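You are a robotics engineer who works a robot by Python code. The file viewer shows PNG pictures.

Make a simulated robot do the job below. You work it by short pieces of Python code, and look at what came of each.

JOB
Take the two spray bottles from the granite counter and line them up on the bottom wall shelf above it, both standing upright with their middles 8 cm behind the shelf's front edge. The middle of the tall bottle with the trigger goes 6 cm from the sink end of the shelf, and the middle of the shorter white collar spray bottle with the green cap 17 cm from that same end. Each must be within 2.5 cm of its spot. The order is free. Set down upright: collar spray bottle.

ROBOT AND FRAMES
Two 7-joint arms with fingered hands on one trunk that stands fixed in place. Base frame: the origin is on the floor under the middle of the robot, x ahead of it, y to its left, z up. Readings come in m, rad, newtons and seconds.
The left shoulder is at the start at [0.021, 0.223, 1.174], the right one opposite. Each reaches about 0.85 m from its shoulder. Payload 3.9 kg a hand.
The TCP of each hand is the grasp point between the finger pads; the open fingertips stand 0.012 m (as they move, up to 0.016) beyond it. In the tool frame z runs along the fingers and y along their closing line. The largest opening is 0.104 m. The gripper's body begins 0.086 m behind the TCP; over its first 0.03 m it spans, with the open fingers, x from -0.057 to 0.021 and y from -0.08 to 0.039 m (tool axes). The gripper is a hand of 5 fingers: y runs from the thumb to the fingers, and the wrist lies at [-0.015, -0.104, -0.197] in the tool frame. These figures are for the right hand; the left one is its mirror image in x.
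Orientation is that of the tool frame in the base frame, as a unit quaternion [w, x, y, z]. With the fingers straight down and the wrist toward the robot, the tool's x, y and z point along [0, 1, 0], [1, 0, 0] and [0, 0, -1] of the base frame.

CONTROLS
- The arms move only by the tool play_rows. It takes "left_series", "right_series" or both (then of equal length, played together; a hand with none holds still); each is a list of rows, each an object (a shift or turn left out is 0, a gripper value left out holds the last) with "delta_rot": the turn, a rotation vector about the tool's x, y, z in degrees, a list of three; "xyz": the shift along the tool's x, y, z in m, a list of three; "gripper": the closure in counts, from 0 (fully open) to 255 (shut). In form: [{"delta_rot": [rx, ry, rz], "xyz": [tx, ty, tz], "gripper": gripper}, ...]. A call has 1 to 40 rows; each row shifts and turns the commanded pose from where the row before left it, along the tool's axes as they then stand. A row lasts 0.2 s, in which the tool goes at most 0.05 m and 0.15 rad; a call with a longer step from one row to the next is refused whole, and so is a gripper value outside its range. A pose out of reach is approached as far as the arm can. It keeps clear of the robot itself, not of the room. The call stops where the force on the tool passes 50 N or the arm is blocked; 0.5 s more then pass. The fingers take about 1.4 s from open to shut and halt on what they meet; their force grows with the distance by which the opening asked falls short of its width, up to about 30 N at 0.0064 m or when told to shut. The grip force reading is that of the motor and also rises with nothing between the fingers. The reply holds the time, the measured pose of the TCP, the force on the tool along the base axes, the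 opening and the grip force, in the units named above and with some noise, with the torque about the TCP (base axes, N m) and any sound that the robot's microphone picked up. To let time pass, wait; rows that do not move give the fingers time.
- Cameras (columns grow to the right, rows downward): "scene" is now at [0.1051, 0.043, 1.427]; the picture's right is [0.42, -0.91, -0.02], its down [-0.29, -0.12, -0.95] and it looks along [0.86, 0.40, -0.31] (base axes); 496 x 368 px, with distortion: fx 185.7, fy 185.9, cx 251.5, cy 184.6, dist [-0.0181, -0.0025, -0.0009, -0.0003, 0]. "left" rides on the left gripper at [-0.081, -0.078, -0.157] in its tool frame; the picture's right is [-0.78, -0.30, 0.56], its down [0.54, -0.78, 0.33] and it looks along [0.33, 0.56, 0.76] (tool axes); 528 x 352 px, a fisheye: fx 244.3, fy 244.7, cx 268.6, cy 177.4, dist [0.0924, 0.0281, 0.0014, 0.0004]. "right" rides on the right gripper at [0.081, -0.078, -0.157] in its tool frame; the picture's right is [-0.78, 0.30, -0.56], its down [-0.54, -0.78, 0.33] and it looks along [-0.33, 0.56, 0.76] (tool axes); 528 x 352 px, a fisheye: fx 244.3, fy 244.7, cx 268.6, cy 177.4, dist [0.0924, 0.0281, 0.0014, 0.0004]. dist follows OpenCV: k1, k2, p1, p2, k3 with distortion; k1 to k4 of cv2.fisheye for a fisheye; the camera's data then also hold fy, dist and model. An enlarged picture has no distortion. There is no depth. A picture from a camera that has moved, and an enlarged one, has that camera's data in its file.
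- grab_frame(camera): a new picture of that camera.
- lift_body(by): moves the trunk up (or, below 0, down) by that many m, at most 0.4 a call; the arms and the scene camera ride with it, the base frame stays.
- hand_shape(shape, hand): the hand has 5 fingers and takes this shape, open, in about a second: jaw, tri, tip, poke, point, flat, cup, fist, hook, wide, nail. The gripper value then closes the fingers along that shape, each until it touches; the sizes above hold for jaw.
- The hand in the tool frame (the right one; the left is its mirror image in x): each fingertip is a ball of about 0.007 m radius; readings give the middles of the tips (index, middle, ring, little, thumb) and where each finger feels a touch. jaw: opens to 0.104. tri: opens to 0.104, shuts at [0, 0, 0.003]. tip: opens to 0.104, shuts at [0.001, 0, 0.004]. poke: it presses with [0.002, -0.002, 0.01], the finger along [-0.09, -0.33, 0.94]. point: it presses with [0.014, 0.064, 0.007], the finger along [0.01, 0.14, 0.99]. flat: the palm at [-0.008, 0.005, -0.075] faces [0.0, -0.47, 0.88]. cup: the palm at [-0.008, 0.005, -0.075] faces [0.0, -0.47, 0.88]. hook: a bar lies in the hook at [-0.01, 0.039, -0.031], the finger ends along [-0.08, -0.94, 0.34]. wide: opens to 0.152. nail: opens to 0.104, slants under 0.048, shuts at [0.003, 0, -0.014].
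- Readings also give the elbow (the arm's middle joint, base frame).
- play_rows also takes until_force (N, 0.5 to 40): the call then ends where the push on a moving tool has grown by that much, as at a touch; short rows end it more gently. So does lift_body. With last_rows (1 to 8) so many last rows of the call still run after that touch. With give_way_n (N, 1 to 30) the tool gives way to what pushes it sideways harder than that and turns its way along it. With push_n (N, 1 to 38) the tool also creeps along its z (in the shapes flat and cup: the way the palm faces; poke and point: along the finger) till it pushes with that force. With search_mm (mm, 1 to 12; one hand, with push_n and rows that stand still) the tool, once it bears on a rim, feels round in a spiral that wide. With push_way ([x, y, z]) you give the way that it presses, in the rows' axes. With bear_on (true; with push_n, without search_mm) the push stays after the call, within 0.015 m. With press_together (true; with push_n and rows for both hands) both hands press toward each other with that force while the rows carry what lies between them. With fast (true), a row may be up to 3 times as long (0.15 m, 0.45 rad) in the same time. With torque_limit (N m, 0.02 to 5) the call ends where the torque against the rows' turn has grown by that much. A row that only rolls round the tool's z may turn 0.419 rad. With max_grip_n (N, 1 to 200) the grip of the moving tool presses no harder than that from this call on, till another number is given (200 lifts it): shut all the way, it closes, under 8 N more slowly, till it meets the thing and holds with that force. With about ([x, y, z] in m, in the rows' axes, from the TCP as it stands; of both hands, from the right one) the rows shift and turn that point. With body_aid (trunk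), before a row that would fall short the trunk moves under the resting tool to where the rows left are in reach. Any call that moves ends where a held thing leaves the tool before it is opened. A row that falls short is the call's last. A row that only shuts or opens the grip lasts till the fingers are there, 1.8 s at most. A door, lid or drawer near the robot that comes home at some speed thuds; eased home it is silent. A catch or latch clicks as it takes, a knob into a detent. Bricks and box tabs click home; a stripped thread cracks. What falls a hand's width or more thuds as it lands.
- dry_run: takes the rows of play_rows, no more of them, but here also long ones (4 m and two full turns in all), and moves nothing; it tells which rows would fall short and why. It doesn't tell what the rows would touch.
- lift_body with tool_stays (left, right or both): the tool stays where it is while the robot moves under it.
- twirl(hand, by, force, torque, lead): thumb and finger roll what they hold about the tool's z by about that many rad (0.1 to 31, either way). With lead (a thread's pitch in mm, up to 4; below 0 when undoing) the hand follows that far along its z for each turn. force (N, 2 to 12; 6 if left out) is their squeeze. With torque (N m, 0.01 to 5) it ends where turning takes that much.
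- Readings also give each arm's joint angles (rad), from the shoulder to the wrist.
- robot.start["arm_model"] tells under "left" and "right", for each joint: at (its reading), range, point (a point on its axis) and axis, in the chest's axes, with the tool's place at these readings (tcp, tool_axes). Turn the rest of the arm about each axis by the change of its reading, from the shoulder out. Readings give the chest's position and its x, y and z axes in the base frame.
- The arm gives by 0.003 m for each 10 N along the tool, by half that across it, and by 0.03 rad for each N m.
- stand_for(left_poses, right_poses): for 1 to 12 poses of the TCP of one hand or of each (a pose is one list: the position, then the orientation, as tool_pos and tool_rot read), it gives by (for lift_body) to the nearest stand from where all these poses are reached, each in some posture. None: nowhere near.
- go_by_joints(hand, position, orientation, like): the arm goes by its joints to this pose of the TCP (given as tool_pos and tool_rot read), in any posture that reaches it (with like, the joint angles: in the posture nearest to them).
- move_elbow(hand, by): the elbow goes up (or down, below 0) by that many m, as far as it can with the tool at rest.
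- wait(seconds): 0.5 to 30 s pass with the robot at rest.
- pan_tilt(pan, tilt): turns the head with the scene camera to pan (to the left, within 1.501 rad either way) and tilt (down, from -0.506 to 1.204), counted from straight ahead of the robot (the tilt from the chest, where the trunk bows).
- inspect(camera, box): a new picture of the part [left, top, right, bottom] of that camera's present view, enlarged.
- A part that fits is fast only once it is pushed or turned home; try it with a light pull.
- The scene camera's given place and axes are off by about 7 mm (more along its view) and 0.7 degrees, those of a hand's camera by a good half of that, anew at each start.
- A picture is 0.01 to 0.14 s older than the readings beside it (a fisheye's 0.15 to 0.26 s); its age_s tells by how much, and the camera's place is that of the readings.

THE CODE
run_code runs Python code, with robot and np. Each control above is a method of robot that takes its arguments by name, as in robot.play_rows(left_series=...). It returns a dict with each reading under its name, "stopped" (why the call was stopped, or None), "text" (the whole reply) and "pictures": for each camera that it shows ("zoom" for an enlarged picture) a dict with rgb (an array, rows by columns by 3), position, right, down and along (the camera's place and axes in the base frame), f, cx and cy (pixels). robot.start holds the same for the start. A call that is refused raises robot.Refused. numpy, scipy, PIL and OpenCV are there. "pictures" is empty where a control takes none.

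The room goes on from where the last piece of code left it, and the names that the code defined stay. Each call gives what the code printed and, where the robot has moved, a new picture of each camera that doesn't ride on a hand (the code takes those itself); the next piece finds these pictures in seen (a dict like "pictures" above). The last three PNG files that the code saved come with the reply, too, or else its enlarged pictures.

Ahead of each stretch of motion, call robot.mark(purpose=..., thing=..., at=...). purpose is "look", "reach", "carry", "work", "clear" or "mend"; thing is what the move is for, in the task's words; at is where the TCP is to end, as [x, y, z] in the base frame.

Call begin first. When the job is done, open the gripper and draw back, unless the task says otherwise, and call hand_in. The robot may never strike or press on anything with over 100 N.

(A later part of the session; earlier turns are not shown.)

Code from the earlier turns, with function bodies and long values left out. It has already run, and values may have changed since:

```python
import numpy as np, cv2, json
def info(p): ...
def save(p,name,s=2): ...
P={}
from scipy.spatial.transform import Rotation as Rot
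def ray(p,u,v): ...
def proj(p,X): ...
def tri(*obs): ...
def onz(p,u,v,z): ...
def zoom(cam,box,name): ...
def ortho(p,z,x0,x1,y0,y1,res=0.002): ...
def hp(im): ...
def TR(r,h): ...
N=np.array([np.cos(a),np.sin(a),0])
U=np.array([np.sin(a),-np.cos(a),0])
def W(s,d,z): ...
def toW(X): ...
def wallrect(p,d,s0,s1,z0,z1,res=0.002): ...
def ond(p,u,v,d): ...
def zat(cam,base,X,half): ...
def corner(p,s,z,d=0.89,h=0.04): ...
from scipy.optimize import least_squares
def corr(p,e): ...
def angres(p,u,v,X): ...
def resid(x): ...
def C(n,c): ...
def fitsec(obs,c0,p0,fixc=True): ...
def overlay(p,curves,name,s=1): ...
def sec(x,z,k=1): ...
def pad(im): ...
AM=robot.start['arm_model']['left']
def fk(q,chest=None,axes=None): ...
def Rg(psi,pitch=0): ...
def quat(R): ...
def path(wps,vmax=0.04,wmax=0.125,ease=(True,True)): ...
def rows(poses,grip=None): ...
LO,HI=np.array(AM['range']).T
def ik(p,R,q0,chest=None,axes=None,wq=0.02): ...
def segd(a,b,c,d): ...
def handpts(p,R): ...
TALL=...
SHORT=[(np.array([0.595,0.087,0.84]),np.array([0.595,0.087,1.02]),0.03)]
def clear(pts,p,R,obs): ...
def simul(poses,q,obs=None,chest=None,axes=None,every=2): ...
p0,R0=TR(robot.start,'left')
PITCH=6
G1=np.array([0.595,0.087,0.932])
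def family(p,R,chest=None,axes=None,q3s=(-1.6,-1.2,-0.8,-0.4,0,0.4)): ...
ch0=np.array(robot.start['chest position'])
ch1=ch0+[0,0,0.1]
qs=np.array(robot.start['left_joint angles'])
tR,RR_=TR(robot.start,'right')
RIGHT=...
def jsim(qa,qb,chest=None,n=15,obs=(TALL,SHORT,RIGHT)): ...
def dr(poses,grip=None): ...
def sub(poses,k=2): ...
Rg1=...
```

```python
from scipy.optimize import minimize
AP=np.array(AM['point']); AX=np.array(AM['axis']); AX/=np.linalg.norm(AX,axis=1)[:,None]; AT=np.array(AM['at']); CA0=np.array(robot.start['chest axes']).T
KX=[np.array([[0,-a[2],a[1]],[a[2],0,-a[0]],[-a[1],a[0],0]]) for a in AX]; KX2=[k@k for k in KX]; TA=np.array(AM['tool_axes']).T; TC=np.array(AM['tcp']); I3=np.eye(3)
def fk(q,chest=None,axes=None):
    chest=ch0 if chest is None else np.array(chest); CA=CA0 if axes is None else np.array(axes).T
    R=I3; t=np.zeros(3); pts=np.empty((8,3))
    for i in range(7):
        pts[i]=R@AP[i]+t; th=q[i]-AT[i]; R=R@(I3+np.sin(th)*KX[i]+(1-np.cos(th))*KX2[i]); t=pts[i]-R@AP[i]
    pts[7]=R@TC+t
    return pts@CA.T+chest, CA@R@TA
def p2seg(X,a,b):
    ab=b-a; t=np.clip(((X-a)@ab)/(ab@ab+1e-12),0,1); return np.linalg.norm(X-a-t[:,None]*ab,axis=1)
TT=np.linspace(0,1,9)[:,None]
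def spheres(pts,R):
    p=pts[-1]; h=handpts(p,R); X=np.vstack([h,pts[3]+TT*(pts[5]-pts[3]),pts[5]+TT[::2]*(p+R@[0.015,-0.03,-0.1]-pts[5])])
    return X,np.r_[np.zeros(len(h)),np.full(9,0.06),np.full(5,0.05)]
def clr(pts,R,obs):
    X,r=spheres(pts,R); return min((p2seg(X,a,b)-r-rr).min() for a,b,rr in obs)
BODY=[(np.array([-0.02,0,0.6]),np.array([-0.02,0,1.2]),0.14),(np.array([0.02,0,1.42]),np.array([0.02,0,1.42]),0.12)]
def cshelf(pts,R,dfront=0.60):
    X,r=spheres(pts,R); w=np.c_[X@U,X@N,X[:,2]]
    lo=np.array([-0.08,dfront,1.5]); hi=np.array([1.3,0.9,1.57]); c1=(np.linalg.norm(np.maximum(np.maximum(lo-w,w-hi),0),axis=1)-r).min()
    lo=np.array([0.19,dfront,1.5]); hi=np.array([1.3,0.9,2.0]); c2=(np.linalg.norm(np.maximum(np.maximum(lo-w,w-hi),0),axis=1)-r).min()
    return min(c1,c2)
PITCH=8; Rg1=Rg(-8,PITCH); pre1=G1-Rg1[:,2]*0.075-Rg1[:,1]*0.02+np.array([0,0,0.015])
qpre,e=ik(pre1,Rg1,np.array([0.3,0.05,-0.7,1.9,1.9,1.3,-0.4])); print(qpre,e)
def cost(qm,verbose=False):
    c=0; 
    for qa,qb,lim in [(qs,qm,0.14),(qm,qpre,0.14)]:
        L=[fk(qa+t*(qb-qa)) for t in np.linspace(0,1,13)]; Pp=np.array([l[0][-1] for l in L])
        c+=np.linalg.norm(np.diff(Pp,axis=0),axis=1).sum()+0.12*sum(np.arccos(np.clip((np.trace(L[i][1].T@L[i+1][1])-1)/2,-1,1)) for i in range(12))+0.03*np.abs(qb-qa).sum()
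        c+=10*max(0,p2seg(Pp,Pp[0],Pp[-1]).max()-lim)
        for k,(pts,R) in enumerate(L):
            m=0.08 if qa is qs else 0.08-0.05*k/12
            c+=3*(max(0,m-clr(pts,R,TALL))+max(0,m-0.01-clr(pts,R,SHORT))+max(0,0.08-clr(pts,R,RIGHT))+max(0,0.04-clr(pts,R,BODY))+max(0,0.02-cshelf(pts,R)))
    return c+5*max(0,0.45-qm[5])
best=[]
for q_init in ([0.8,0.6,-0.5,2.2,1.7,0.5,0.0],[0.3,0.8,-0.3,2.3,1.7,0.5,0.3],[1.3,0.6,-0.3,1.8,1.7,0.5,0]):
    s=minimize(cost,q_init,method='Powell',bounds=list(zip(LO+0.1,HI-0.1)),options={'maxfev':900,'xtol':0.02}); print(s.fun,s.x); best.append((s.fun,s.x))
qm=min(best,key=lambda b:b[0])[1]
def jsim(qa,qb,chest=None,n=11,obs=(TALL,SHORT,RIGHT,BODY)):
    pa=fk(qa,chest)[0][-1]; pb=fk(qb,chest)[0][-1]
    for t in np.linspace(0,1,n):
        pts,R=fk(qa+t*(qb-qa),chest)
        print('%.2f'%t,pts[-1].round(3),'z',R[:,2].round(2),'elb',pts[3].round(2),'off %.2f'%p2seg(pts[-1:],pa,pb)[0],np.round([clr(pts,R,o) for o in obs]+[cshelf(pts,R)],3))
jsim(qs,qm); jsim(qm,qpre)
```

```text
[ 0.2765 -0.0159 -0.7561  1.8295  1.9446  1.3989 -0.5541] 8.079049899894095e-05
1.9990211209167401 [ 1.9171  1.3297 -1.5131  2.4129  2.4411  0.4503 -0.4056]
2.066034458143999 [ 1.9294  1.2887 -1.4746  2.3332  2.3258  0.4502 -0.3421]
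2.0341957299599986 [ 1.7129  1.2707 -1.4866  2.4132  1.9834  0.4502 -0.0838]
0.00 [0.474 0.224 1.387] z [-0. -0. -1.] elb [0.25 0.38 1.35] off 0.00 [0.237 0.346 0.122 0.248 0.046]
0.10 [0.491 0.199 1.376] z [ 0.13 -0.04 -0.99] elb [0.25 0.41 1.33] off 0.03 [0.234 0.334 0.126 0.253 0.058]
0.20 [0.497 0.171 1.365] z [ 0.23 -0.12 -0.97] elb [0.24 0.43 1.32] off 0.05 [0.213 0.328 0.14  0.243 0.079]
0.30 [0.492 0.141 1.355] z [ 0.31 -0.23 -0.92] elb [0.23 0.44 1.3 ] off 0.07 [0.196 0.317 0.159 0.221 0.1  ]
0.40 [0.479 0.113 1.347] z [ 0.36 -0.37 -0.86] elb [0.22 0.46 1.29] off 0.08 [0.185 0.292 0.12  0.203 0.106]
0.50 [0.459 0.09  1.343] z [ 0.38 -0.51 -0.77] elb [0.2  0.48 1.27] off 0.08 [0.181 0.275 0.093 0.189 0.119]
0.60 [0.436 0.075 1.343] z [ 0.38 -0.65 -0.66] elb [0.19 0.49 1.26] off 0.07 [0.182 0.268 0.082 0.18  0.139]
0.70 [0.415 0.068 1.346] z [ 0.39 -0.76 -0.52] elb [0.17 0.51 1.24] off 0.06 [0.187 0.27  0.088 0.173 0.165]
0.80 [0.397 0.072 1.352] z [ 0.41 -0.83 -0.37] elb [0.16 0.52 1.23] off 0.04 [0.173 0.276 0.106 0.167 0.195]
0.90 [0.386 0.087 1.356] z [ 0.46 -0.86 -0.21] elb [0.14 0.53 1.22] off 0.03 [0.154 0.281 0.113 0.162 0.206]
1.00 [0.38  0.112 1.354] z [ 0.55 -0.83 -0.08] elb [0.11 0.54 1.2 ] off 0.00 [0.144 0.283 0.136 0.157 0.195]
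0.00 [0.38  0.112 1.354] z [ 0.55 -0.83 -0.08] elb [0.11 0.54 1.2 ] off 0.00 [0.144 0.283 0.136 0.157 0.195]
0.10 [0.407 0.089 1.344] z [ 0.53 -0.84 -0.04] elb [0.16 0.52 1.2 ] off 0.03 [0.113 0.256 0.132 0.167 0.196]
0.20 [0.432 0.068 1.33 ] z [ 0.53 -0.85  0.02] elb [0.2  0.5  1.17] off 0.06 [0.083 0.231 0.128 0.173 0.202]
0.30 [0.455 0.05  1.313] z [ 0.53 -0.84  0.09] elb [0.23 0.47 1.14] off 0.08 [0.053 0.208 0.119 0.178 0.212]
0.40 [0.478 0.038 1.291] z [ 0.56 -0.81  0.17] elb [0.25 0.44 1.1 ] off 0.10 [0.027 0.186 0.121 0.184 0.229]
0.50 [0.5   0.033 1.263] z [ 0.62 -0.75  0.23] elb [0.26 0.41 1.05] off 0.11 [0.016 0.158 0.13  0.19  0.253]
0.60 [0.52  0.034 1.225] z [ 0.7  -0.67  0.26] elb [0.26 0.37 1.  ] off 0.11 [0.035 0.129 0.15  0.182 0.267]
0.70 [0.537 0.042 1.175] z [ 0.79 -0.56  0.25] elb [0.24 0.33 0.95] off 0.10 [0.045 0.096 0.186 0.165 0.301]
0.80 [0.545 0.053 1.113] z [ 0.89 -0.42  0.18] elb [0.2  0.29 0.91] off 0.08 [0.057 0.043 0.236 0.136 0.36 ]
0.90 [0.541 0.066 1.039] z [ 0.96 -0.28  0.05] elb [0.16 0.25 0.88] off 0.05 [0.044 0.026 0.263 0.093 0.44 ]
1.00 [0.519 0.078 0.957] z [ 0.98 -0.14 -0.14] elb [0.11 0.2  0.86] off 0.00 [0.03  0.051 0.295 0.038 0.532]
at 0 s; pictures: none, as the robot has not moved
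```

```python
def cost1(qm):
    L=[fk(qs+t*(qm-qs)) for t in np.linspace(0,1,13)]; Pp=np.array([l[0][-1] for l in L])
    c=np.linalg.norm(np.diff(Pp,axis=0),axis=1).sum()+0.12*sum(np.arccos(np.clip((np.trace(L[i][1].T@L[i+1][1])-1)/2,-1,1)) for i in range(12))
    c+=10*max(0,p2seg(Pp,Pp[0],Pp[-1]).max()-0.165)+10*max(0,min(Pp[0,2],Pp[-1,2])-0.03-Pp[:,2].min())
    for pts,R in L: c+=3*(max(0,0.07-clr(pts,R,TALL))+max(0,0.07-clr(pts,R,SHORT))+max(0,0.07-clr(pts,R,RIGHT))+max(0,0.05-clr(pts,R,BODY))+max(0,0.02-cshelf(pts,R)))
    pts,R=L[-1]; c+=np.linalg.norm(pts[-1]-pre1)+0.12*Rot.from_matrix(R.T@Rg1).magnitude()
    return c+5*max(0,0.45-qm[5])+3*max(0,pts[3][2]-EZ)
from scipy.optimize import differential_evolution
cands=[]
for EZ in (1.05,0.95):
    s=differential_evolution(cost1,[(-0.3,1.8),(0,1.4),(-1.5,0.2),(1.5,2.42),(0.5,2.7),(0.45,1.2),(-1.5,1.5)],popsize=8,maxiter=45,seed=1,polish=False)
    print(EZ,s.fun,s.x); cands.append(s.x); jsim(qs,s.x)
```

```text
1.05 1.119015016598473 [ 0.1778  1.1559  0.0253  2.2952  2.1214  0.4614 -0.0737]
0.00 [0.474 0.224 1.387] z [-0. -0. -1.] elb [0.25 0.38 1.35] off 0.00 [0.237 0.346 0.122 0.248 0.046]
0.10 [0.511 0.188 1.342] z [ 0.05 -0.16 -0.99] elb [0.27 0.4  1.29] off 0.07 [0.193 0.296 0.139 0.277 0.057]
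0.20 [0.529 0.158 1.309] z [ 0.09 -0.35 -0.93] elb [0.28 0.42 1.24] off 0.11 [0.147 0.264 0.17  0.296 0.049]
0.30 [0.535 0.138 1.289] z [ 0.12 -0.54 -0.83] elb [0.27 0.43 1.19] off 0.14 [0.121 0.224 0.192 0.298 0.064]
0.40 [0.532 0.133 1.281] z [ 0.17 -0.71 -0.69] elb [0.26 0.45 1.14] off 0.15 [0.104 0.195 0.185 0.301 0.104]
0.50 [0.524 0.14  1.281] z [ 0.23 -0.83 -0.51] elb [0.23 0.47 1.1 ] off 0.14 [0.096 0.184 0.193 0.305 0.149]
0.60 [0.513 0.159 1.285] z [ 0.3  -0.9  -0.33] elb [0.2  0.48 1.07] off 0.12 [0.092 0.185 0.215 0.307 0.17 ]
0.70 [0.498 0.185 1.289] z [ 0.39 -0.91 -0.15] elb [0.16 0.49 1.05] off 0.09 [0.08  0.196 0.249 0.306 0.16 ]
0.80 [0.481 0.215 1.293] z [ 0.49 -0.87  0.01] elb [0.13 0.5  1.04] off 0.06 [0.07  0.213 0.275 0.295 0.154]
0.90 [0.462 0.244 1.295] z [ 0.59 -0.8   0.14] elb [0.09 0.51 1.04] off 0.03 [0.071 0.232 0.292 0.277 0.152]
1.00 [0.443 0.27  1.293] z [ 0.68 -0.7   0.23] elb [0.06 0.52 1.05] off 0.00 [0.073 0.251 0.309 0.257 0.15 ]
0.95 1.3450189607010499 [ 0.4205  0.9448 -0.3074  1.5237  0.5712  0.4577  1.2155]
0.00 [0.474 0.224 1.387] z [-0. -0. -1.] elb [0.25 0.38 1.35] off 0.00 [0.237 0.346 0.122 0.248 0.046]
0.10 [0.543 0.214 1.352] z [ 0.11 -0.18 -0.98] elb [0.27 0.4  1.3 ] off 0.06 [0.196 0.32  0.153 0.281 0.033]
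0.20 [0.602 0.213 1.318] z [ 0.23 -0.33 -0.91] elb [0.28 0.41 1.25] off 0.11 [0.163 0.272 0.198 0.309 0.023]
0.30 [0.649 0.222 1.287] z [ 0.35 -0.45 -0.82] elb [0.28 0.42 1.21] off 0.14 [0.134 0.237 0.248 0.317 0.041]
0.40 [0.683 0.24  1.257] z [ 0.47 -0.54 -0.7 ] elb [0.28 0.43 1.16] off 0.16 [0.106 0.214 0.299 0.322 0.097]
0.50 [0.703 0.264 1.228] z [ 0.58 -0.58 -0.57] elb [0.26 0.44 1.12] off 0.16 [0.084 0.203 0.333 0.322 0.158]
0.60 [0.708 0.292 1.2  ] z [ 0.67 -0.6  -0.43] elb [0.24 0.45 1.08] off 0.15 [0.069 0.199 0.369 0.319 0.204]
0.70 [0.698 0.319 1.175] z [ 0.74 -0.61 -0.3 ] elb [0.21 0.46 1.05] off 0.13 [0.066 0.198 0.405 0.315 0.253]
0.80 [0.674 0.341 1.152] z [ 0.77 -0.62 -0.18] elb [0.18 0.47 1.03] off 0.09 [0.074 0.197 0.443 0.31  0.275]
0.90 [0.637 0.355 1.132] z [ 0.76 -0.64 -0.07] elb [0.15 0.48 1.01] off 0.05 [0.079 0.197 0.476 0.306 0.295]
1.00 [0.59  0.359 1.113] z [ 0.72 -0.69  0.01] elb [0.11 0.49 1.  ] off 0.00 [0.085 0.201 0.486 0.303 0.313]
at 0 s; pictures: none, as the robot has not moved
```

```python
def ik(p,R,q0,chest=None,axes=None,wq=0.02,wt=(1,1,1,1,1,1,1)):
    wt=np.array(wt)
    def f(q):
        pts,Rr=fk(q,chest,axes); return np.r_[(pts[-1]-p)*10,Rot.from_matrix(Rr@R.T).as_rotvec()*2,(q-q0)*wq*wt]
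    s=least_squares(f,np.clip(q0,LO+1e-3,HI-1e-3),bounds=(LO,HI)); return s.x,np.linalg.norm(s.fun[:6])
def simul(poses,q,obs=(),chest=None,axes=None,every=3,wt=(1,)*7):
    mins=None
    for i,(p,R) in enumerate(poses):
        q,e=ik(p,R,q,chest,axes,wt=wt); pts,Rr=fk(q,chest,axes); c=np.array([clr(pts,Rr,o) for o in obs]+[cshelf(pts,Rr)]); mins=c if mins is None else np.minimum(mins,c)
        if i%every==0 or i==len(poses)-1: print(i,p.round(3),q.round(2),'elb',pts[3].round(2),'err %.3f'%e,c.round(3))
    print('min',mins.round(3)); return q
qM,e=ik(np.array([0.46,0.24,1.29]),Rg(-44,-6),np.array([0.2,1.1,0.0,2.28,2.1,0.46,-0.1])); print(qM,e); jsim(qs,qM)
pM,RM=fk(qM)[0][-1],fk(qM)[1]
w=[(pM,RM),(np.array([0.51,0.07,1.17]),Rg(-28,2)),(np.array([0.515,0.06,1.04]),Rg(-14,6)),(pre1,Rg1),(G1,Rg1)]
psA=path(w)
for wt in [(1,)*7,(3,3,3,2,1,1,1)]: qG=simul(psA,qM,[TALL,SHORT,RIGHT,BODY],wt=wt)
```

```text
[ 0.0544  2.5186 -0.0772  2.4523  2.8623  0.8865  1.1938] 0.0027352745330730334
0.00 [0.474 0.224 1.387] z [-0. -0. -1.] elb [0.25 0.38 1.35] off 0.00 [0.237 0.346 0.122 0.248 0.046]
0.10 [0.508 0.234 1.339] z [ 0.04 -0.32 -0.95] elb [0.25 0.44 1.28] off 0.04 [0.189 0.311 0.198 0.305 0.032]
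0.20 [0.519 0.254 1.312] z [ 0.09 -0.6  -0.8 ] elb [0.22 0.48 1.22] off 0.06 [0.147 0.3   0.276 0.338 0.009]
0.30 [0.513 0.283 1.304] z [ 0.17 -0.79 -0.59] elb [0.17 0.52 1.18] off 0.07 [0.131 0.305 0.333 0.35  0.055]
0.40 [0.496 0.314 1.31 ] z [ 0.28 -0.88 -0.38] elb [0.11 0.54 1.17] off 0.08 [0.133 0.321 0.357 0.355 0.086]
0.50 [0.474 0.339 1.326] z [ 0.39 -0.9  -0.19] elb [0.05 0.55 1.18] off 0.10 [0.146 0.342 0.361 0.35  0.093]
0.60 [0.456 0.348 1.345] z [ 0.48 -0.88 -0.05] elb [-0.    0.55  1.22] off 0.12 [0.164 0.357 0.352 0.337 0.106]
0.70 [0.447 0.338 1.359] z [ 0.55 -0.83  0.05] elb [-0.03  0.53  1.27] off 0.11 [0.177 0.359 0.332 0.316 0.105]
0.80 [0.449 0.313 1.357] z [ 0.61 -0.79  0.11] elb [-0.03  0.5   1.33] off 0.08 [0.174 0.342 0.306 0.285 0.109]
0.90 [0.456 0.278 1.335] z [ 0.66 -0.74  0.13] elb [-0.01  0.47  1.39] off 0.05 [0.152 0.306 0.286 0.246 0.136]
1.00 [0.46 0.24 1.29] z [ 0.71 -0.69  0.1 ] elb [0.04 0.42 1.44] off 0.00 [0.105 0.258 0.265 0.204 0.188]
0 [0.46 0.24 1.29] [ 0.05  2.52 -0.08  2.45  2.86  0.89  1.19] elb [0.04 0.42 1.44] err 0.000 [0.105 0.258 0.265 0.204 0.188]
3 [0.481 0.165 1.264] [-0.25  2.57  0.15  2.42  2.86  1.1   1.14] elb [0.12 0.4  1.43] err 0.363 [0.066 0.201 0.218 0.192 0.206]
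6 [0.507 0.077 1.191] [-1.15  2.49  0.92  2.31  2.86  1.62  0.48] elb [0.28 0.41 1.26] err 0.640 [0.009 0.1   0.193 0.149 0.204]
9 [0.514 0.061 1.073] [-1.15  2.57  0.66  2.28  2.86  1.59  0.65] elb [0.29 0.39 1.26] err 1.063 [-0.005  0.051  0.276  0.156  0.204]
12 [0.519 0.078 0.955] [-1.15  2.57  0.45  2.23  2.86  1.42  0.83] elb [0.29 0.39 1.26] err 1.498 [-0.049  0.082  0.364  0.179  0.206]
15 [0.595 0.087 0.932] [-1.15  2.57  0.46  2.02  2.86  1.17  0.88] elb [0.29 0.39 1.26] err 1.613 [-0.073  0.034  0.372  0.24   0.206]
min [-0.073  0.034  0.185  0.149  0.173]
0 [0.46 0.24 1.29] [ 0.05  2.52 -0.08  2.45  2.86  0.89  1.19] elb [0.04 0.42 1.44] err 0.000 [0.105 0.258 0.265 0.204 0.188]
3 [0.481 0.165 1.264] [-0.25  2.57  0.15  2.42  2.86  1.1   1.14] elb [0.12 0.4  1.43] err 0.363 [0.066 0.201 0.218 0.192 0.206]
6 [0.507 0.077 1.191] [-1.15  2.49  0.92  2.31  2.86  1.62  0.48] elb [0.28 0.41 1.26] err 0.640 [0.009 0.1   0.193 0.149 0.204]
9 [0.514 0.061 1.073] [-1.15  2.57  0.66  2.28  2.86  1.59  0.65] elb [0.29 0.39 1.26] err 1.063 [-0.005  0.051  0.276  0.156  0.204]
12 [0.519 0.078 0.955] [-1.15  2.57  0.45  2.23  2.86  1.42  0.83] elb [0.29 0.39 1.26] err 1.498 [-0.049  0.082  0.364  0.179  0.206]
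15 [0.595 0.087 0.932] [-1.15  2.57  0.46  2.02  2.86  1.17  0.88] elb [0.29 0.39 1.26] err 1.613 [-0.073  0.034  0.372  0.24   0.206]
min [-0.073  0.034  0.185  0.149  0.173]
at 0 s; pictures: none, as the robot has not moved
```

```python
def fkJ(q,chest=None,axes=None):
    chest=ch0 if chest is None else np.array(chest); CA=CA0 if axes is None else np.array(axes).T
    R=I3; t=np.zeros(3); pts=np.empty((8,3)); ax=np.empty((7,3))
    for i in range(7):
        pts[i]=R@AP[i]+t; ax[i]=R@AX[i]; th=q[i]-AT[i]; R=R@(I3+np.sin(th)*KX[i]+(1-np.cos(th))*KX2[i]); t=pts[i]-R@AP[i]
    pts[7]=R@TC+t; pts=pts@CA.T+chest; ax=ax@CA.T
    return pts,CA@R@TA,np.vstack([np.cross(ax,pts[7]-pts[:7]).T,0.3*ax.T])
def ik(p,R,q0,chest=None,axes=None,wt=(1,)*7):
    q=np.array(q0,float); Wi=1/np.array(wt,float)**2
    for it in range(120):
        pts,Rr,J=fkJ(q,chest,axes); e=np.r_[p-pts[-1],0.3*Rot.from_matrix(R@Rr.T).as_rotvec()]
        if np.linalg.norm(e)<2e-4: break
        w=Wi.copy()
        for _ in range(3):
            dq=w*(J.T@np.linalg.solve((J*w)@J.T+1e-5*np.eye(6),e)); bad=((q>=HI-0.02)&(dq>0))|((q<=LO+0.02)&(dq<0))
            if not bad.any(): break
            w[bad]=0
        q=np.clip(q+dq*min(1,0.04/max(np.abs(dq).max(),1e-9)),LO+0.02,HI-0.02)
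    return q,np.linalg.norm(e)
qM=np.array([0.2,1.1,0.0,2.27,2.1,0.46,-0.1]); jsim(qs,qM)
pM,RM=fk(qM)[0][-1],fk(qM)[1]
w=[(pM,RM),(np.array([0.51,0.07,1.17]),Rg(-28,0)),(np.array([0.515,0.06,1.04]),Rg(-14,6)),(pre1,Rg1),(G1,Rg1)]
psA=path(w)
for wt in [(1,)*7,(3,3,3,2,1,1,1)]: qG=simul(psA,qM,[TALL,SHORT,RIGHT,BODY],wt=wt,every=2)
```

```text
0.00 [0.474 0.224 1.387] z [-0. -0. -1.] elb [0.25 0.38 1.35] off 0.00 [0.237 0.346 0.122 0.248 0.046]
0.10 [0.511 0.186 1.342] z [ 0.05 -0.16 -0.99] elb [0.27 0.4  1.29] off 0.07 [0.194 0.296 0.137 0.276 0.057]
0.20 [0.53  0.154 1.309] z [ 0.09 -0.34 -0.93] elb [0.28 0.42 1.24] off 0.12 [0.148 0.263 0.166 0.294 0.051]
0.30 [0.536 0.132 1.289] z [ 0.12 -0.54 -0.84] elb [0.28 0.43 1.19] off 0.14 [0.122 0.221 0.187 0.296 0.066]
0.40 [0.534 0.124 1.281] z [ 0.16 -0.7  -0.69] elb [0.26 0.45 1.14] off 0.15 [0.106 0.191 0.178 0.3   0.105]
0.50 [0.527 0.131 1.28 ] z [ 0.22 -0.83 -0.51] elb [0.24 0.46 1.1 ] off 0.15 [0.097 0.178 0.185 0.304 0.15 ]
0.60 [0.517 0.15  1.284] z [ 0.3  -0.9  -0.32] elb [0.21 0.47 1.07] off 0.13 [0.083 0.178 0.207 0.307 0.173]
0.70 [0.504 0.178 1.288] z [ 0.39 -0.91 -0.14] elb [0.17 0.48 1.04] off 0.10 [0.071 0.188 0.243 0.308 0.162]
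0.80 [0.489 0.211 1.29 ] z [ 0.49 -0.87  0.02] elb [0.14 0.5  1.03] off 0.06 [0.06  0.205 0.271 0.296 0.156]
0.90 [0.471 0.245 1.29 ] z [ 0.6  -0.79  0.16] elb [0.1  0.51 1.03] off 0.03 [0.061 0.225 0.292 0.28  0.152]
1.00 [0.452 0.277 1.287] z [ 0.69 -0.68  0.25] elb [0.07 0.52 1.03] off 0.00 [0.066 0.246 0.314 0.262 0.151]
0 [0.452 0.277 1.287] [ 0.2   1.1   0.    2.27  2.1   0.46 -0.1 ] elb [0.07 0.52 1.03] err 0.000 [0.066 0.246 0.314 0.262 0.151]
2 [0.46  0.249 1.286] [ 0.42  1.13 -0.26  2.35  2.4   0.67 -0.33] elb [0.09 0.52 1.05] err 0.000 [0.051 0.225 0.282 0.239 0.158]
4 [0.474 0.195 1.276] [ 0.72  0.91 -0.55  2.42  2.71  1.01 -0.66] elb [0.17 0.48 1.02] err 0.000 [0.062 0.191 0.226 0.184 0.182]
6 [0.489 0.141 1.253] [ 0.85  0.61 -0.69  2.41  2.74  1.35 -0.78] elb [0.23 0.4  0.99] err 0.000 [0.063 0.168 0.18  0.142 0.221]
8 [0.504 0.089 1.21 ] [ 0.86  0.35 -0.8   2.32  2.67  1.58 -0.78] elb [0.26 0.32 0.97] err 0.000 [0.047 0.127 0.158 0.118 0.282]
10 [0.512 0.066 1.139] [ 0.78  0.25 -0.91  2.21  2.53  1.67 -0.72] elb [0.25 0.29 0.95] err 0.000 [0.046 0.055 0.198 0.113 0.358]
12 [0.514 0.06  1.063] [ 0.68  0.2  -1.02  2.06  2.33  1.73 -0.6 ] elb [0.22 0.27 0.92] err 0.000 [0.049 0.039 0.224 0.108 0.432]
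14 [0.517 0.069 0.988] [ 0.59  0.18 -1.07  1.89  2.23  1.75 -0.45] elb [0.2  0.27 0.9 ] err 0.000 [0.037 0.044 0.27  0.102 0.504]
16 [0.555 0.084 0.937] [ 0.59  0.19 -1.05  1.69  2.25  1.63 -0.29] elb [0.2  0.27 0.9 ] err 0.000 [0.04  0.04  0.308 0.123 0.532]
18 [0.595 0.087 0.932] [ 0.65  0.16 -1.02  1.54  2.29  1.54 -0.25] elb [0.22 0.26 0.91] err 0.000 [0.052 0.025 0.309 0.142 0.52 ]
min [0.03  0.025 0.158 0.102 0.151]
0 [0.452 0.277 1.287] [ 0.2   1.1   0.    2.27  2.1   0.46 -0.1 ] elb [0.07 0.52 1.03] err 0.000 [0.066 0.246 0.314 0.262 0.151]
2 [0.46  0.249 1.286] [ 0.37  1.04 -0.17  2.35  2.47  0.6  -0.47] elb [0.1  0.5  1.02] err 0.000 [0.051 0.225 0.282 0.239 0.158]
4 [0.474 0.195 1.276] [ 0.62  0.78 -0.4   2.42  2.76  0.95 -0.83] elb [0.17 0.45 0.98] err 0.000 [0.062 0.191 0.226 0.184 0.182]
6 [0.489 0.141 1.253] [ 0.76  0.51 -0.59  2.41  2.74  1.29 -0.91] elb [0.23 0.37 0.97] err 0.000 [0.063 0.168 0.18  0.142 0.221]
8 [0.504 0.089 1.21 ] [ 0.8   0.29 -0.74  2.32  2.64  1.54 -0.85] elb [0.25 0.31 0.96] err 0.000 [0.047 0.127 0.158 0.118 0.282]
10 [0.512 0.066 1.139] [ 0.74  0.22 -0.87  2.21  2.51  1.64 -0.76] elb [0.24 0.28 0.94] err 0.000 [0.046 0.055 0.198 0.113 0.358]
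12 [0.514 0.06  1.063] [ 0.65  0.18 -0.99  2.06  2.3   1.7  -0.63] elb [0.22 0.27 0.91] err 0.000 [0.049 0.039 0.224 0.105 0.432]
14 [0.517 0.069 0.988] [ 0.57  0.18 -1.06  1.89  2.21  1.73 -0.46] elb [0.2  0.26 0.9 ] err 0.000 [0.037 0.044 0.27  0.1   0.504]
16 [0.555 0.084 0.937] [ 0.58  0.19 -1.04  1.69  2.24  1.62 -0.3 ] elb [0.2  0.27 0.9 ] err 0.000 [0.04  0.04  0.308 0.121 0.532]
18 [0.595 0.087 0.932] [ 0.64  0.16 -1.01  1.54  2.28  1.53 -0.26] elb [0.21 0.26 0.91] err 0.000 [0.052 0.025 0.309 0.14  0.52 ]
min [0.03  0.025 0.158 0.1   0.151]
at 0 s; pictures: none, as the robot has not moved
```

```python
qM=np.array([0.45,1.02,-0.18,2.22,2.15,0.5,-0.25]); jsim(qs,qM)
pM,RM=fk(qM)[0][-1],fk(qM)[1]
psA=path([(pM,RM),(np.array([0.515,0.055,1.19]),Rg(-28,0)),(np.array([0.515,0.05,1.05]),Rg(-14,6)),(pre1,Rg1),(G1,Rg1)])
qG=simul(psA,qM,[TALL,SHORT,RIGHT,BODY],every=3)
up=np.array([0,0,0.1]); RIGHTu=[(a+up,b+up,r) for a,b,r in RIGHT]; BODYu=[(a+up,b+up,r) for a,b,r in BODY]
print('B'); Pl1=W(0.11,0.69,1.657); Rp1=Rg(12,PITCH)
psB=path([(G1+up,Rg1),(W(0.30,0.50,1.25),Rg(-8,PITCH)),(W(0.15,0.51,1.5),Rg(2,PITCH)),(W(0.10,0.53,1.675),Rg(10,PITCH)),(Pl1+[0,0,0.02],Rp1),(Pl1,Rp1)])
qP=simul(psB,qG,[TALL,RIGHTu,BODYu],ch1)
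print('C'); G2=np.array([0.4495,0.2295,0.94]); Rg2=Rg(-44,PITCH); pre2=G2-Rg2[:,2]*0.10
psC=path([(Pl1,Rp1),(Pl1-Rp1[:,2]*0.14,Rp1),(W(0.0,0.50,1.5),Rg(-12,PITCH)),(W(0.0,0.5,1.2),Rg(-36,PITCH)),(W(0.01,0.49,1.0),Rg2),(pre2,Rg2),(G2,Rg2)])
qG2=simul(psC,qP,[TALL,RIGHTu,BODYu],ch1)
print('D'); Pl2=W(0.0,0.69,1.665); Rp2=Rg(0,PITCH)
psD=path([(G2,Rg2),(G2+[0,0,0.08],Rg2),(W(0.13,0.5,1.3),Rg(-25,PITCH)),(W(0.02,0.51,1.685),Rg(-5,PITCH)),(Pl2+[0,0,0.02],Rp2),(Pl2,Rp2)])
qP2=simul(psD,qG2,[RIGHTu,BODYu],ch1)
```

```text
0.00 [0.474 0.224 1.387] z [-0. -0. -1.] elb [0.25 0.38 1.35] off 0.00 [0.237 0.346 0.122 0.248 0.046]
0.10 [0.509 0.183 1.349] z [ 0.06 -0.14 -0.99] elb [0.27 0.4  1.3 ] off 0.07 [0.199 0.303 0.131 0.271 0.057]
0.20 [0.527 0.145 1.322] z [ 0.11 -0.31 -0.94] elb [0.28 0.41 1.25] off 0.11 [0.162 0.276 0.154 0.283 0.059]
0.30 [0.532 0.117 1.307] z [ 0.15 -0.5  -0.85] elb [0.28 0.42 1.21] off 0.14 [0.142 0.233 0.163 0.28  0.064]
0.40 [0.529 0.102 1.304] z [ 0.19 -0.68 -0.71] elb [0.27 0.44 1.16] off 0.16 [0.121 0.206 0.145 0.28  0.093]
0.50 [0.522 0.102 1.308] z [ 0.23 -0.82 -0.53] elb [0.26 0.45 1.13] off 0.15 [0.101 0.195 0.145 0.282 0.131]
0.60 [0.513 0.117 1.316] z [ 0.3  -0.9  -0.33] elb [0.23 0.46 1.09] off 0.13 [0.085 0.198 0.166 0.285 0.153]
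0.70 [0.503 0.144 1.324] z [ 0.38 -0.92 -0.12] elb [0.21 0.47 1.06] off 0.11 [0.072 0.207 0.204 0.287 0.142]
0.80 [0.493 0.18  1.328] z [ 0.48 -0.88  0.07] elb [0.17 0.48 1.04] off 0.07 [0.059 0.22  0.232 0.287 0.139]
0.90 [0.482 0.222 1.325] z [ 0.59 -0.78  0.21] elb [0.14 0.49 1.03] off 0.03 [0.048 0.235 0.258 0.276 0.13 ]
1.00 [0.469 0.265 1.316] z [ 0.7  -0.64  0.31] elb [0.11 0.5  1.02] off 0.00 [0.051 0.252 0.29  0.263 0.125]
0 [0.469 0.265 1.316] [ 0.45  1.02 -0.18  2.22  2.15  0.5  -0.25] elb [0.11 0.5  1.02] err 0.000 [0.051 0.252 0.29  0.263 0.125]
3 [0.481 0.21  1.311] [ 0.75  0.92 -0.51  2.34  2.58  0.88 -0.64] elb [0.17 0.48 1.03] err 0.000 [0.056 0.217 0.23  0.212 0.142]
6 [0.499 0.131 1.284] [ 0.93  0.52 -0.71  2.34  2.69  1.37 -0.85] elb [0.26 0.37 1.  ] err 0.000 [0.051 0.184 0.156 0.145 0.193]
9 [0.514 0.06  1.212] [ 0.9   0.21 -0.82  2.22  2.62  1.66 -0.81] elb [0.28 0.28 0.97] err 0.000 [0.06  0.114 0.137 0.118 0.289]
12 [0.515 0.051 1.098] [ 0.74  0.17 -0.99  2.09  2.38  1.74 -0.67] elb [0.24 0.26 0.93] err 0.000 [0.066 0.032 0.2   0.11  0.4  ]
15 [0.516 0.066 0.987] [ 0.59  0.17 -1.07  1.88  2.22  1.75 -0.45] elb [0.2  0.26 0.9 ] err 0.000 [0.039 0.042 0.269 0.101 0.505]
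18 [0.582 0.086 0.933] [ 0.62  0.17 -1.03  1.59  2.27  1.57 -0.26] elb [0.21 0.26 0.91] err 0.000 [0.046 0.039 0.309 0.136 0.524]
19 [0.595 0.087 0.932] [ 0.64  0.16 -1.02  1.54  2.29  1.54 -0.25] elb [0.22 0.26 0.91] err 0.000 [0.052 0.025 0.309 0.141 0.52 ]
min [0.03  0.025 0.13  0.101 0.125]
B
0 [0.595 0.087 1.032] [ 0.64  0.16 -1.02  1.54  2.29  1.54 -0.25] elb [0.22 0.26 1.01] err 0.000 [0.054 0.309 0.141 0.437]
3 [0.589 0.103 1.109] [ 0.71  0.2  -0.96  1.75  2.36  1.63 -0.45] elb [0.23 0.27 1.03] err 0.000 [0.038 0.25  0.156 0.369]
6 [0.572 0.132 1.219] [ 0.84  0.24 -0.84  1.97  2.49  1.77 -0.72] elb [0.26 0.29 1.06] err 0.000 [0.045 0.193 0.173 0.26 ]
9 [0.541 0.171 1.323] [ 1.03  0.25 -0.7   2.12  2.61  1.95 -0.96] elb [0.3  0.29 1.11] err 0.000 [0.031 0.177 0.166 0.158]
12 [0.495 0.219 1.417] [ 1.14 -0.   -0.37  2.17  2.38  1.99 -1.49] elb [0.32 0.22 1.14] err 0.000 [0.031 0.173 0.133 0.068]
15 [0.463 0.26  1.519] [ 1.44 -0.12 -0.18  2.03  2.24  1.99 -1.79] elb [0.35 0.18 1.24] err 0.000 [0.094 0.147 0.111 0.028]
18 [0.45  0.283 1.631] [ 1.79 -0.11 -0.12  1.68  2.22  1.97 -1.8 ] elb [0.34 0.19 1.35] err 0.000 [0.192 0.127 0.133 0.035]
21 [0.489 0.351 1.676] [ 1.9  -0.01 -0.03  1.4   2.28  1.78 -1.72] elb [0.33 0.22 1.39] err 0.000 [0.225 0.16  0.192 0.043]
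24 [0.566 0.41  1.67 ] [ 1.9   0.07  0.03  1.12  2.34  1.54 -1.58] elb [0.33 0.25 1.39] err 0.000 [0.224 0.202 0.235 0.015]
25 [0.566 0.41  1.657] [ 1.86  0.07  0.03  1.19  2.35  1.55 -1.59] elb [0.33 0.25 1.37] err 0.000 [0.209 0.203 0.238 0.015]
min [0.021 0.127 0.111 0.015]
C
0 [0.566 0.41  1.657] [ 1.86  0.07  0.03  1.19  2.35  1.55 -1.59] elb [0.33 0.25 1.37] err 0.000 [0.209 0.203 0.238 0.015]
3 [0.489 0.395 1.674] [ 1.89  0.06  0.01  1.4   2.32  1.73 -1.75] elb [0.33 0.24 1.38] err 0.000 [0.22  0.197 0.213 0.045]
6 [0.392 0.369 1.641] [ 1.87  0.01  0.05  1.8   2.28  1.99 -2.06] elb [0.33 0.23 1.38] err 0.000 [0.216 0.22  0.15  0.019]
9 [0.356 0.355 1.532] [ 1.79 -0.29  0.4   2.27  2.18  1.99 -2.58] elb [0.33 0.14 1.35] err 0.000 [0.206 0.208 0.119 0.029]
12 [0.354 0.354 1.415] [ 1.78 -0.38  0.86  2.49  2.4   1.99 -2.96] elb [0.32 0.12 1.34] err 0.029 [0.206 0.198 0.152 0.05 ]
15 [0.354 0.354 1.298] [ 1.52 -0.38  1.18  2.49  2.84  1.99 -2.98] elb [0.33 0.12 1.25] err 0.074 [0.135 0.244 0.167 0.147]
18 [0.354 0.353 1.182] [ 1.35 -0.38  1.24  2.49  2.84  1.99 -2.98] elb [0.32 0.12 1.2 ] err 0.126 [0.087 0.284 0.162 0.166]
21 [0.354 0.348 1.065] [ 1.17 -0.38  1.27  2.49  2.84  1.99 -2.98] elb [0.31 0.12 1.15] err 0.191 [0.054 0.328 0.147 0.199]
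24 [0.369 0.312 0.962] [ 1.02 -0.38  1.26  2.49  2.84  1.99 -2.98] elb [0.28 0.12 1.11] err 0.254 [0.048 0.367 0.127 0.232]
27 [0.439 0.238 0.94 ] [-0.34  0.39 -0.05  1.95  2.69  0.09 -0.85] elb [-0.07  0.35  0.99] err 0.000 [0.014 0.55  0.135 0.483]
28 [0.45 0.23 0.94] [-0.3   0.38 -0.08  1.93  2.68  0.11 -0.86] elb [-0.06  0.34  0.98] err 0.000 [0.    0.545 0.132 0.483]
min [0.    0.196 0.107 0.015]
D
0 [0.45 0.23 0.94] [-0.3   0.38 -0.08  1.93  2.68  0.11 -0.86] elb [-0.06  0.34  0.98] err 0.000 [0.545 0.132 0.483]
3 [0.45 0.23 1.02] [-0.28  0.57 -0.11  2.17  2.81  0.38 -0.83] elb [-0.05  0.4   1.01] err 0.000 [0.478 0.164 0.412]
6 [0.449 0.237 1.136] [-0.05  0.99 -0.27  2.46  2.84  0.91 -0.48] elb [0.02 0.49 1.09] err 0.000 [0.389 0.174 0.32 ]
9 [0.447 0.254 1.251] [ 2.24  1.27 -2.55  2.49  2.84  1.29  0.31] elb [0.12 0.53 1.32] err 0.051 [0.348 0.187 0.237]
12 [0.44  0.27  1.366] [ 2.42  1.32 -2.55  2.49  2.84  1.32  0.25] elb [0.1  0.54 1.33] err 0.117 [0.33  0.197 0.155]
15 [0.422 0.284 1.48 ] [ 1.45 -0.32  0.24  2.34  2.43  1.99 -2.28] elb [0.33 0.13 1.24] err 0.000 [0.252 0.123 0.029]
18 [0.398 0.302 1.592] [ 1.82 -0.29  0.27  2.03  2.25  1.99 -2.3 ] elb [0.33 0.14 1.36] err 0.000 [0.205 0.113 0.042]
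21 [0.376 0.352 1.685] [ 2.08 -0.16  0.28  1.68  2.22  1.92 -2.23] elb [0.3  0.18 1.44] err 0.000 [0.202 0.133 0.062]
24 [0.448 0.444 1.685] [ 2.03 -0.01  0.4   1.47  2.34  1.66 -2.15] elb [0.31 0.23 1.43] err 0.000 [0.244 0.198 0.056]
27 [0.488 0.488 1.665] [ 1.97  0.05  0.46  1.39  2.4   1.53 -2.13] elb [0.32 0.25 1.41] err 0.000 [0.271 0.226 0.036]
min [0.196 0.113 0.029]
at 0 s; pictures: none, as the robot has not moved
```

```python
qM=np.array([0.32,1.08,-0.1,2.25,2.12,0.48,-0.15]); pts,RM=fk(qM); pM=pts[-1]
print(pM, min(clr(*fk(qs+t*(qM-qs)),TALL) for t in np.linspace(0,1,21)))
def show(r):
    print('stopped',r['stopped'],'t',r['clock'],'pos',r['left_tool_pos'],'W',toW(r['left_tool_pos']),'F',r['left_ft_force'],'T',r['left_wrist_torque'],'gap',r['left_finger_gap'],'gf',r['left_gripper_force'])
    p,R=TR(r,'left'); print(' yaw %.1f pitch %.1f roll %.1f'%(np.degrees(np.arctan2(R[1,2],R[0,2])),-np.degrees(np.arcsin(R[2,2])),np.degrees(np.arcsin(R[2,1]))),'q',r['left_joint angles'],'elb',r['left_elbow'],'chest',r['chest position'])
robot.mark(purpose='reach',thing='collar spray bottle',at=[float(v) for v in pM])
r=robot.go_by_joints(hand='left',position=[float(v) for v in pM],orientation=quat(RM),like=[float(v) for v in qM]); print(r['text']); show(r)
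for c in ['scene','left']:
    p=robot.grab_frame(camera=c)['pictures'][c]; P[c+'1']=p; save(p,c+'1.png',3 if c=='scene' else 2)
```

```text
[0.4596 0.2687 1.2973] 0.05342392689422825
Traceback (most recent call last):
  File "code23", line 8, in <module>
    r=robot.go_by_joints(hand='left',position=[float(v) for v in pM],orientation=quat(RM),like=[float(v) for v in qM]); print(r['text']); show(r)
Refused: it found no way there; nothing moved
at 0 s; pictures: scene
```

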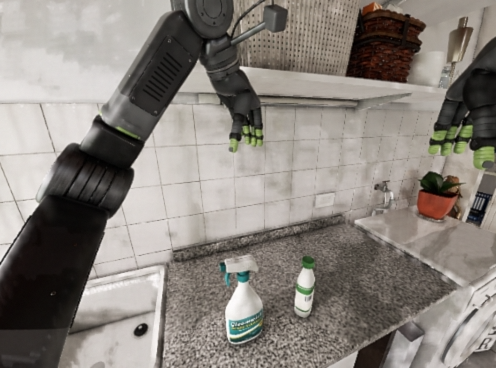

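```python
print(robot.stand_for(left_poses=[[float(v) for v in pM]+quat(RM)])['text'])
def cost1(qm):
    T=np.linspace(0,1,11); L=[fk(qs+t*(qm-qs)) for t in T]; Pp=np.array([l[0][-1] for l in L])
    c=np.linalg.norm(np.diff(Pp,axis=0),axis=1).sum()+0.12*sum(np.arccos(np.clip((np.trace(L[i][1].T@L[i+1][1])-1)/2,-1,1)) for i in range(10))
    c+=10*max(0,np.linalg.norm(Pp-(Pp[0]+T[:,None]*(Pp[-1]-Pp[0])),axis=1).max()-DEV)+10*max(0,min(Pp[0,2],Pp[-1,2])-0.01-Pp[:,2].min())
    for pts,R in L: c+=3*(max(0,0.10-clr(pts,R,TALL))+max(0,0.1-clr(pts,R,RIGHT))+max(0,0.1-clr(pts,R,BODY))+max(0,0.04-cshelf(pts,R)))
    pts,R=L[-1]; c+=np.linalg.norm(pts[-1]-pre1)+0.12*Rot.from_matrix(R.T@Rg1).magnitude()
    return c+0.5*max(0,pts[3][2]-1.0)
cands=[]
for DEV in (0.13,0.10):
    s=differential_evolution(cost1,[(-0.3,2.0),(0,1.35),(-1.6,0.2),(1.5,2.3),(0.5,2.6),(0.3,1.2),(-1.5,1.5)],popsize=8,maxiter=60,seed=2,polish=False)
    print(DEV,s.fun,s.x); cands.append(s.x); jsim(qs,s.x,n=6)
```

```text
by: 0.0
0.13 1.0394457922325273 [ 1.7225  1.3416 -1.4745  2.0153  2.0324  0.3014  0.3083]
0.00 [0.474 0.224 1.387] z [-0. -0. -1.] elb [0.25 0.38 1.35] off 0.00 [0.237 0.346 0.122 0.248 0.046]
0.20 [0.526 0.2   1.357] z [ 0.19 -0.18 -0.96] elb [0.24 0.43 1.31] off 0.04 [0.203 0.324 0.151 0.277 0.041]
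0.40 [0.548 0.176 1.336] z [ 0.31 -0.42 -0.85] elb [0.22 0.46 1.27] off 0.06 [0.168 0.282 0.192 0.292 0.052]
0.60 [0.546 0.165 1.325] z [ 0.39 -0.65 -0.66] elb [0.2  0.49 1.24] off 0.07 [0.147 0.241 0.221 0.291 0.086]
0.80 [0.532 0.179 1.323] z [ 0.46 -0.8  -0.38] elb [0.16 0.52 1.21] off 0.05 [0.133 0.225 0.24  0.294 0.125]
1.00 [0.512 0.226 1.323] z [ 0.57 -0.82 -0.06] elb [0.11 0.54 1.19] off 0.00 [0.101 0.235 0.271 0.302 0.113]
0.1 1.0397979623381848 [ 1.7823  1.3484 -1.5373  2.0482  2.0869  0.3052  0.3096]
0.00 [0.474 0.224 1.387] z [-0. -0. -1.] elb [0.25 0.38 1.35] off 0.00 [0.237 0.346 0.122 0.248 0.046]
0.20 [0.523 0.199 1.358] z [ 0.19 -0.18 -0.97] elb [0.24 0.43 1.31] off 0.04 [0.204 0.324 0.149 0.275 0.043]
0.40 [0.542 0.171 1.336] z [ 0.3  -0.41 -0.86] elb [0.22 0.46 1.27] off 0.06 [0.167 0.282 0.189 0.285 0.056]
0.60 [0.537 0.157 1.324] z [ 0.37 -0.65 -0.66] elb [0.19 0.5  1.24] off 0.07 [0.144 0.24  0.209 0.282 0.088]
0.80 [0.522 0.169 1.322] z [ 0.42 -0.82 -0.38] elb [0.16 0.52 1.21] off 0.05 [0.129 0.223 0.227 0.286 0.134]
1.00 [0.503 0.217 1.321] z [ 0.54 -0.84 -0.06] elb [0.11 0.54 1.19] off 0.00 [0.101 0.231 0.263 0.295 0.12 ]
at 0 s; pictures: scene
```

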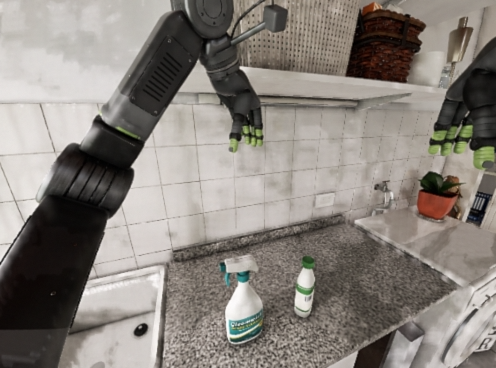

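```python
def quiet(poses,q,obs,chest=None,wt=(1,)*7):
    mins=None; em=0; qq=[]
    for p,R in poses:
        q,e=ik(p,R,q,chest,wt=wt); pts,Rr=fk(q,chest); c=np.array([clr(pts,Rr,o) for o in obs]+[cshelf(pts,Rr)]); mins=c if mins is None else np.minimum(mins,c); em=max(em,e); qq.append(q)
    qq=np.array(qq); return q,mins,em,np.minimum(qq-LO,HI-qq).min(0),np.abs(np.diff(qq,axis=0)).max()
def armclr(poses,q,obs,chest=None):
    m=9
    for p,R in poses:
        q,e=ik(p,R,q,chest); pts,Rr=fk(q,chest); X=pts[3]+TT*(pts[5]-pts[3]); m=min(m,min((p2seg(X,a,b)-0.06-rr).min() for a,b,rr in obs))
    return m
for qm in [cands[0],[1.3,1.2,-1.05,2.05,2.05,0.35,0.15],[1.0,1.15,-0.75,2.05,2.05,0.35,0.1],[0.75,1.15,-0.45,2.1,2.0,0.35,0.1],[0.55,1.15,-0.2,2.1,2.0,0.35,0.1]]:
    qm=np.array(qm); T=np.linspace(0,1,21); L=[fk(qs+t*(qm-qs)) for t in T]; Pp=np.array([l[0][-1] for l in L])
    print(qm,'tcp',Pp[-1].round(3),'z',L[-1][1][:,2].round(2),'elb',L[-1][0][3].round(2),'dev %.3f'%np.linalg.norm(Pp-(Pp[0]+T[:,None]*(Pp[-1]-Pp[0])),axis=1).max(),'sink %.3f'%(Pp[-1,2]-Pp[:,2].min()),'clr',np.round([min(clr(*l,o) for l in L) for o in (TALL,RIGHT)]+[min(cshelf(*l) for l in L)],3))
    ps=path([(Pp[-1],L[-1][1]),(np.array([0.515,0.055,1.19]),Rg(-28,0)),(np.array([0.515,0.05,1.05]),Rg(-14,6)),(pre1,Rg1),(G1,Rg1)])
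    print('    ',quiet(ps,qm,[TALL,RIGHT,BODY]),'forearm %.3f'%armclr(ps,qm,TALL))
```

```text
[ 1.7225  1.3416 -1.4745  2.0153  2.0324  0.3014  0.3083] tcp [0.512 0.226 1.323] z [ 0.57 -0.82 -0.06] elb [0.11 0.54 1.19] dev 0.084 sink 0.000 clr [0.101 0.122 0.04 ]
     (array([ 0.3553, -0.1274, -0.5522,  1.5441,  1.9043,  1.1565, -0.4763]), array([ 0.0292,  0.1283, -0.0047,  0.1135]), np.float64(0.02704429040031529), array([0.3695, 0.1773, 0.02  , 0.2169, 0.02  , 0.6856, 1.5422]), np.float64(1.7763842265835306)) forearm 0.072
[ 1.3   1.2  -1.05  2.05  2.05  0.35  0.15] tcp [0.504 0.178 1.322] z [ 0.51 -0.86  0.04] elb [0.15 0.52 1.14] dev 0.102 sink 0.006 clr [0.061 0.122 0.046]
     (array([ 0.3567, -0.1251, -0.5549,  1.5441,  1.9067,  1.1593, -0.4752]), array([ 0.0294,  0.1243, -0.0041,  0.1377]), np.float64(0.01775668013696195), array([0.9668, 0.1775, 0.6696, 0.2234, 0.02  , 0.6851, 1.5824]), np.float64(1.1931560890893962)) forearm 0.042
[ 1.    1.15 -0.75  2.05  2.05  0.35  0.1 ] tcp [0.509 0.2   1.314] z [ 0.54 -0.83  0.11] elb [0.15 0.52 1.1 ] dev 0.115 sink 0.007 clr [0.046 0.122 0.046]
     (array([ 0.4552,  0.0062, -0.731 ,  1.5441,  2.0521,  1.3217, -0.4011]), array([0.0293, 0.1274, 0.0497, 0.1345]), np.float64(0.011571093480142902), array([1.4062, 0.3511, 1.1796, 0.2197, 0.02  , 0.5241, 1.8052]), np.float64(0.705532411016208)) forearm 0.043
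[ 0.75  1.15 -0.45  2.1   2.    0.35  0.1 ] tcp [0.486 0.232 1.33 ] z [ 0.57 -0.8   0.19] elb [0.13 0.52 1.08] dev 0.127 sink 0.022 clr [0.062 0.122 0.046]
     (array([ 0.4671,  0.0192, -0.7506,  1.5441,  2.068 ,  1.3384, -0.3919]), array([0.0292, 0.126 , 0.0546, 0.1184]), np.float64(0.009440694147706276), array([1.4811, 0.3724, 1.4298, 0.1972, 0.02  , 0.5048, 1.8174]), np.float64(0.5838013430314803)) forearm 0.055
[ 0.55  1.15 -0.2   2.1   2.    0.35  0.1 ] tcp [0.479 0.28  1.341] z [ 0.63 -0.73  0.25] elb [0.11 0.52 1.06] dev 0.136 sink 0.031 clr [0.084 0.122 0.042]
     (array([ 0.6464,  0.1652, -1.0238,  1.5441,  2.2885,  1.5429, -0.2491]), array([0.0293, 0.1279, 0.1009, 0.0936]), np.float64(0.003048146641585488), array([1.7019, 0.5543, 1.4846, 0.1752, 0.02  , 0.2441, 2.132 ]), np.float64(0.35042961019227414)) forearm 0.047
at 0 s; pictures: none, as the robot has not moved
```

```python
qM=np.array([0.5,1.15,-0.17,2.08,2.0,0.35,0.1]); pts,RM=fk(qM); pM=pts[-1]; jsim(qs,qM,n=6)
robot.mark(purpose='reach',thing='collar spray bottle',at=[float(v) for v in pM])
try:
    r=robot.go_by_joints(hand='left',position=[float(v) for v in pM],orientation=quat(RM),like=[float(v) for v in qM]); print(r['text']); show(r)
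    for c in ['scene','left']:
        p=robot.grab_frame(camera=c)['pictures'][c]; P[c+'1']=p; save(p,c+'1.png',3 if c=='scene' else 2)
except robot.Refused as e: print('refused',e)
```

```text
0.00 [0.474 0.224 1.387] z [-0. -0. -1.] elb [0.25 0.38 1.35] off 0.00 [0.237 0.346 0.122 0.248 0.046]
0.20 [0.534 0.171 1.325] z [ 0.11 -0.34 -0.94] elb [0.27 0.42 1.26] off 0.10 [0.164 0.286 0.167 0.3   0.045]
0.40 [0.551 0.15  1.305] z [ 0.21 -0.67 -0.71] elb [0.26 0.45 1.17] off 0.13 [0.13  0.221 0.211 0.314 0.072]
0.60 [0.546 0.174 1.31 ] z [ 0.34 -0.86 -0.38] elb [0.22 0.48 1.1 ] off 0.11 [0.116 0.208 0.24  0.324 0.13 ]
0.80 [0.523 0.23  1.322] z [ 0.51 -0.86 -0.03] elb [0.16 0.5  1.07] off 0.06 [0.097 0.232 0.278 0.326 0.11 ]
1.00 [0.488 0.294 1.328] z [ 0.66 -0.71  0.24] elb [0.1  0.52 1.06] off 0.00 [0.083 0.273 0.319 0.311 0.1  ]
refused it found no way there; nothing moved
at 0 s; pictures: scene
```

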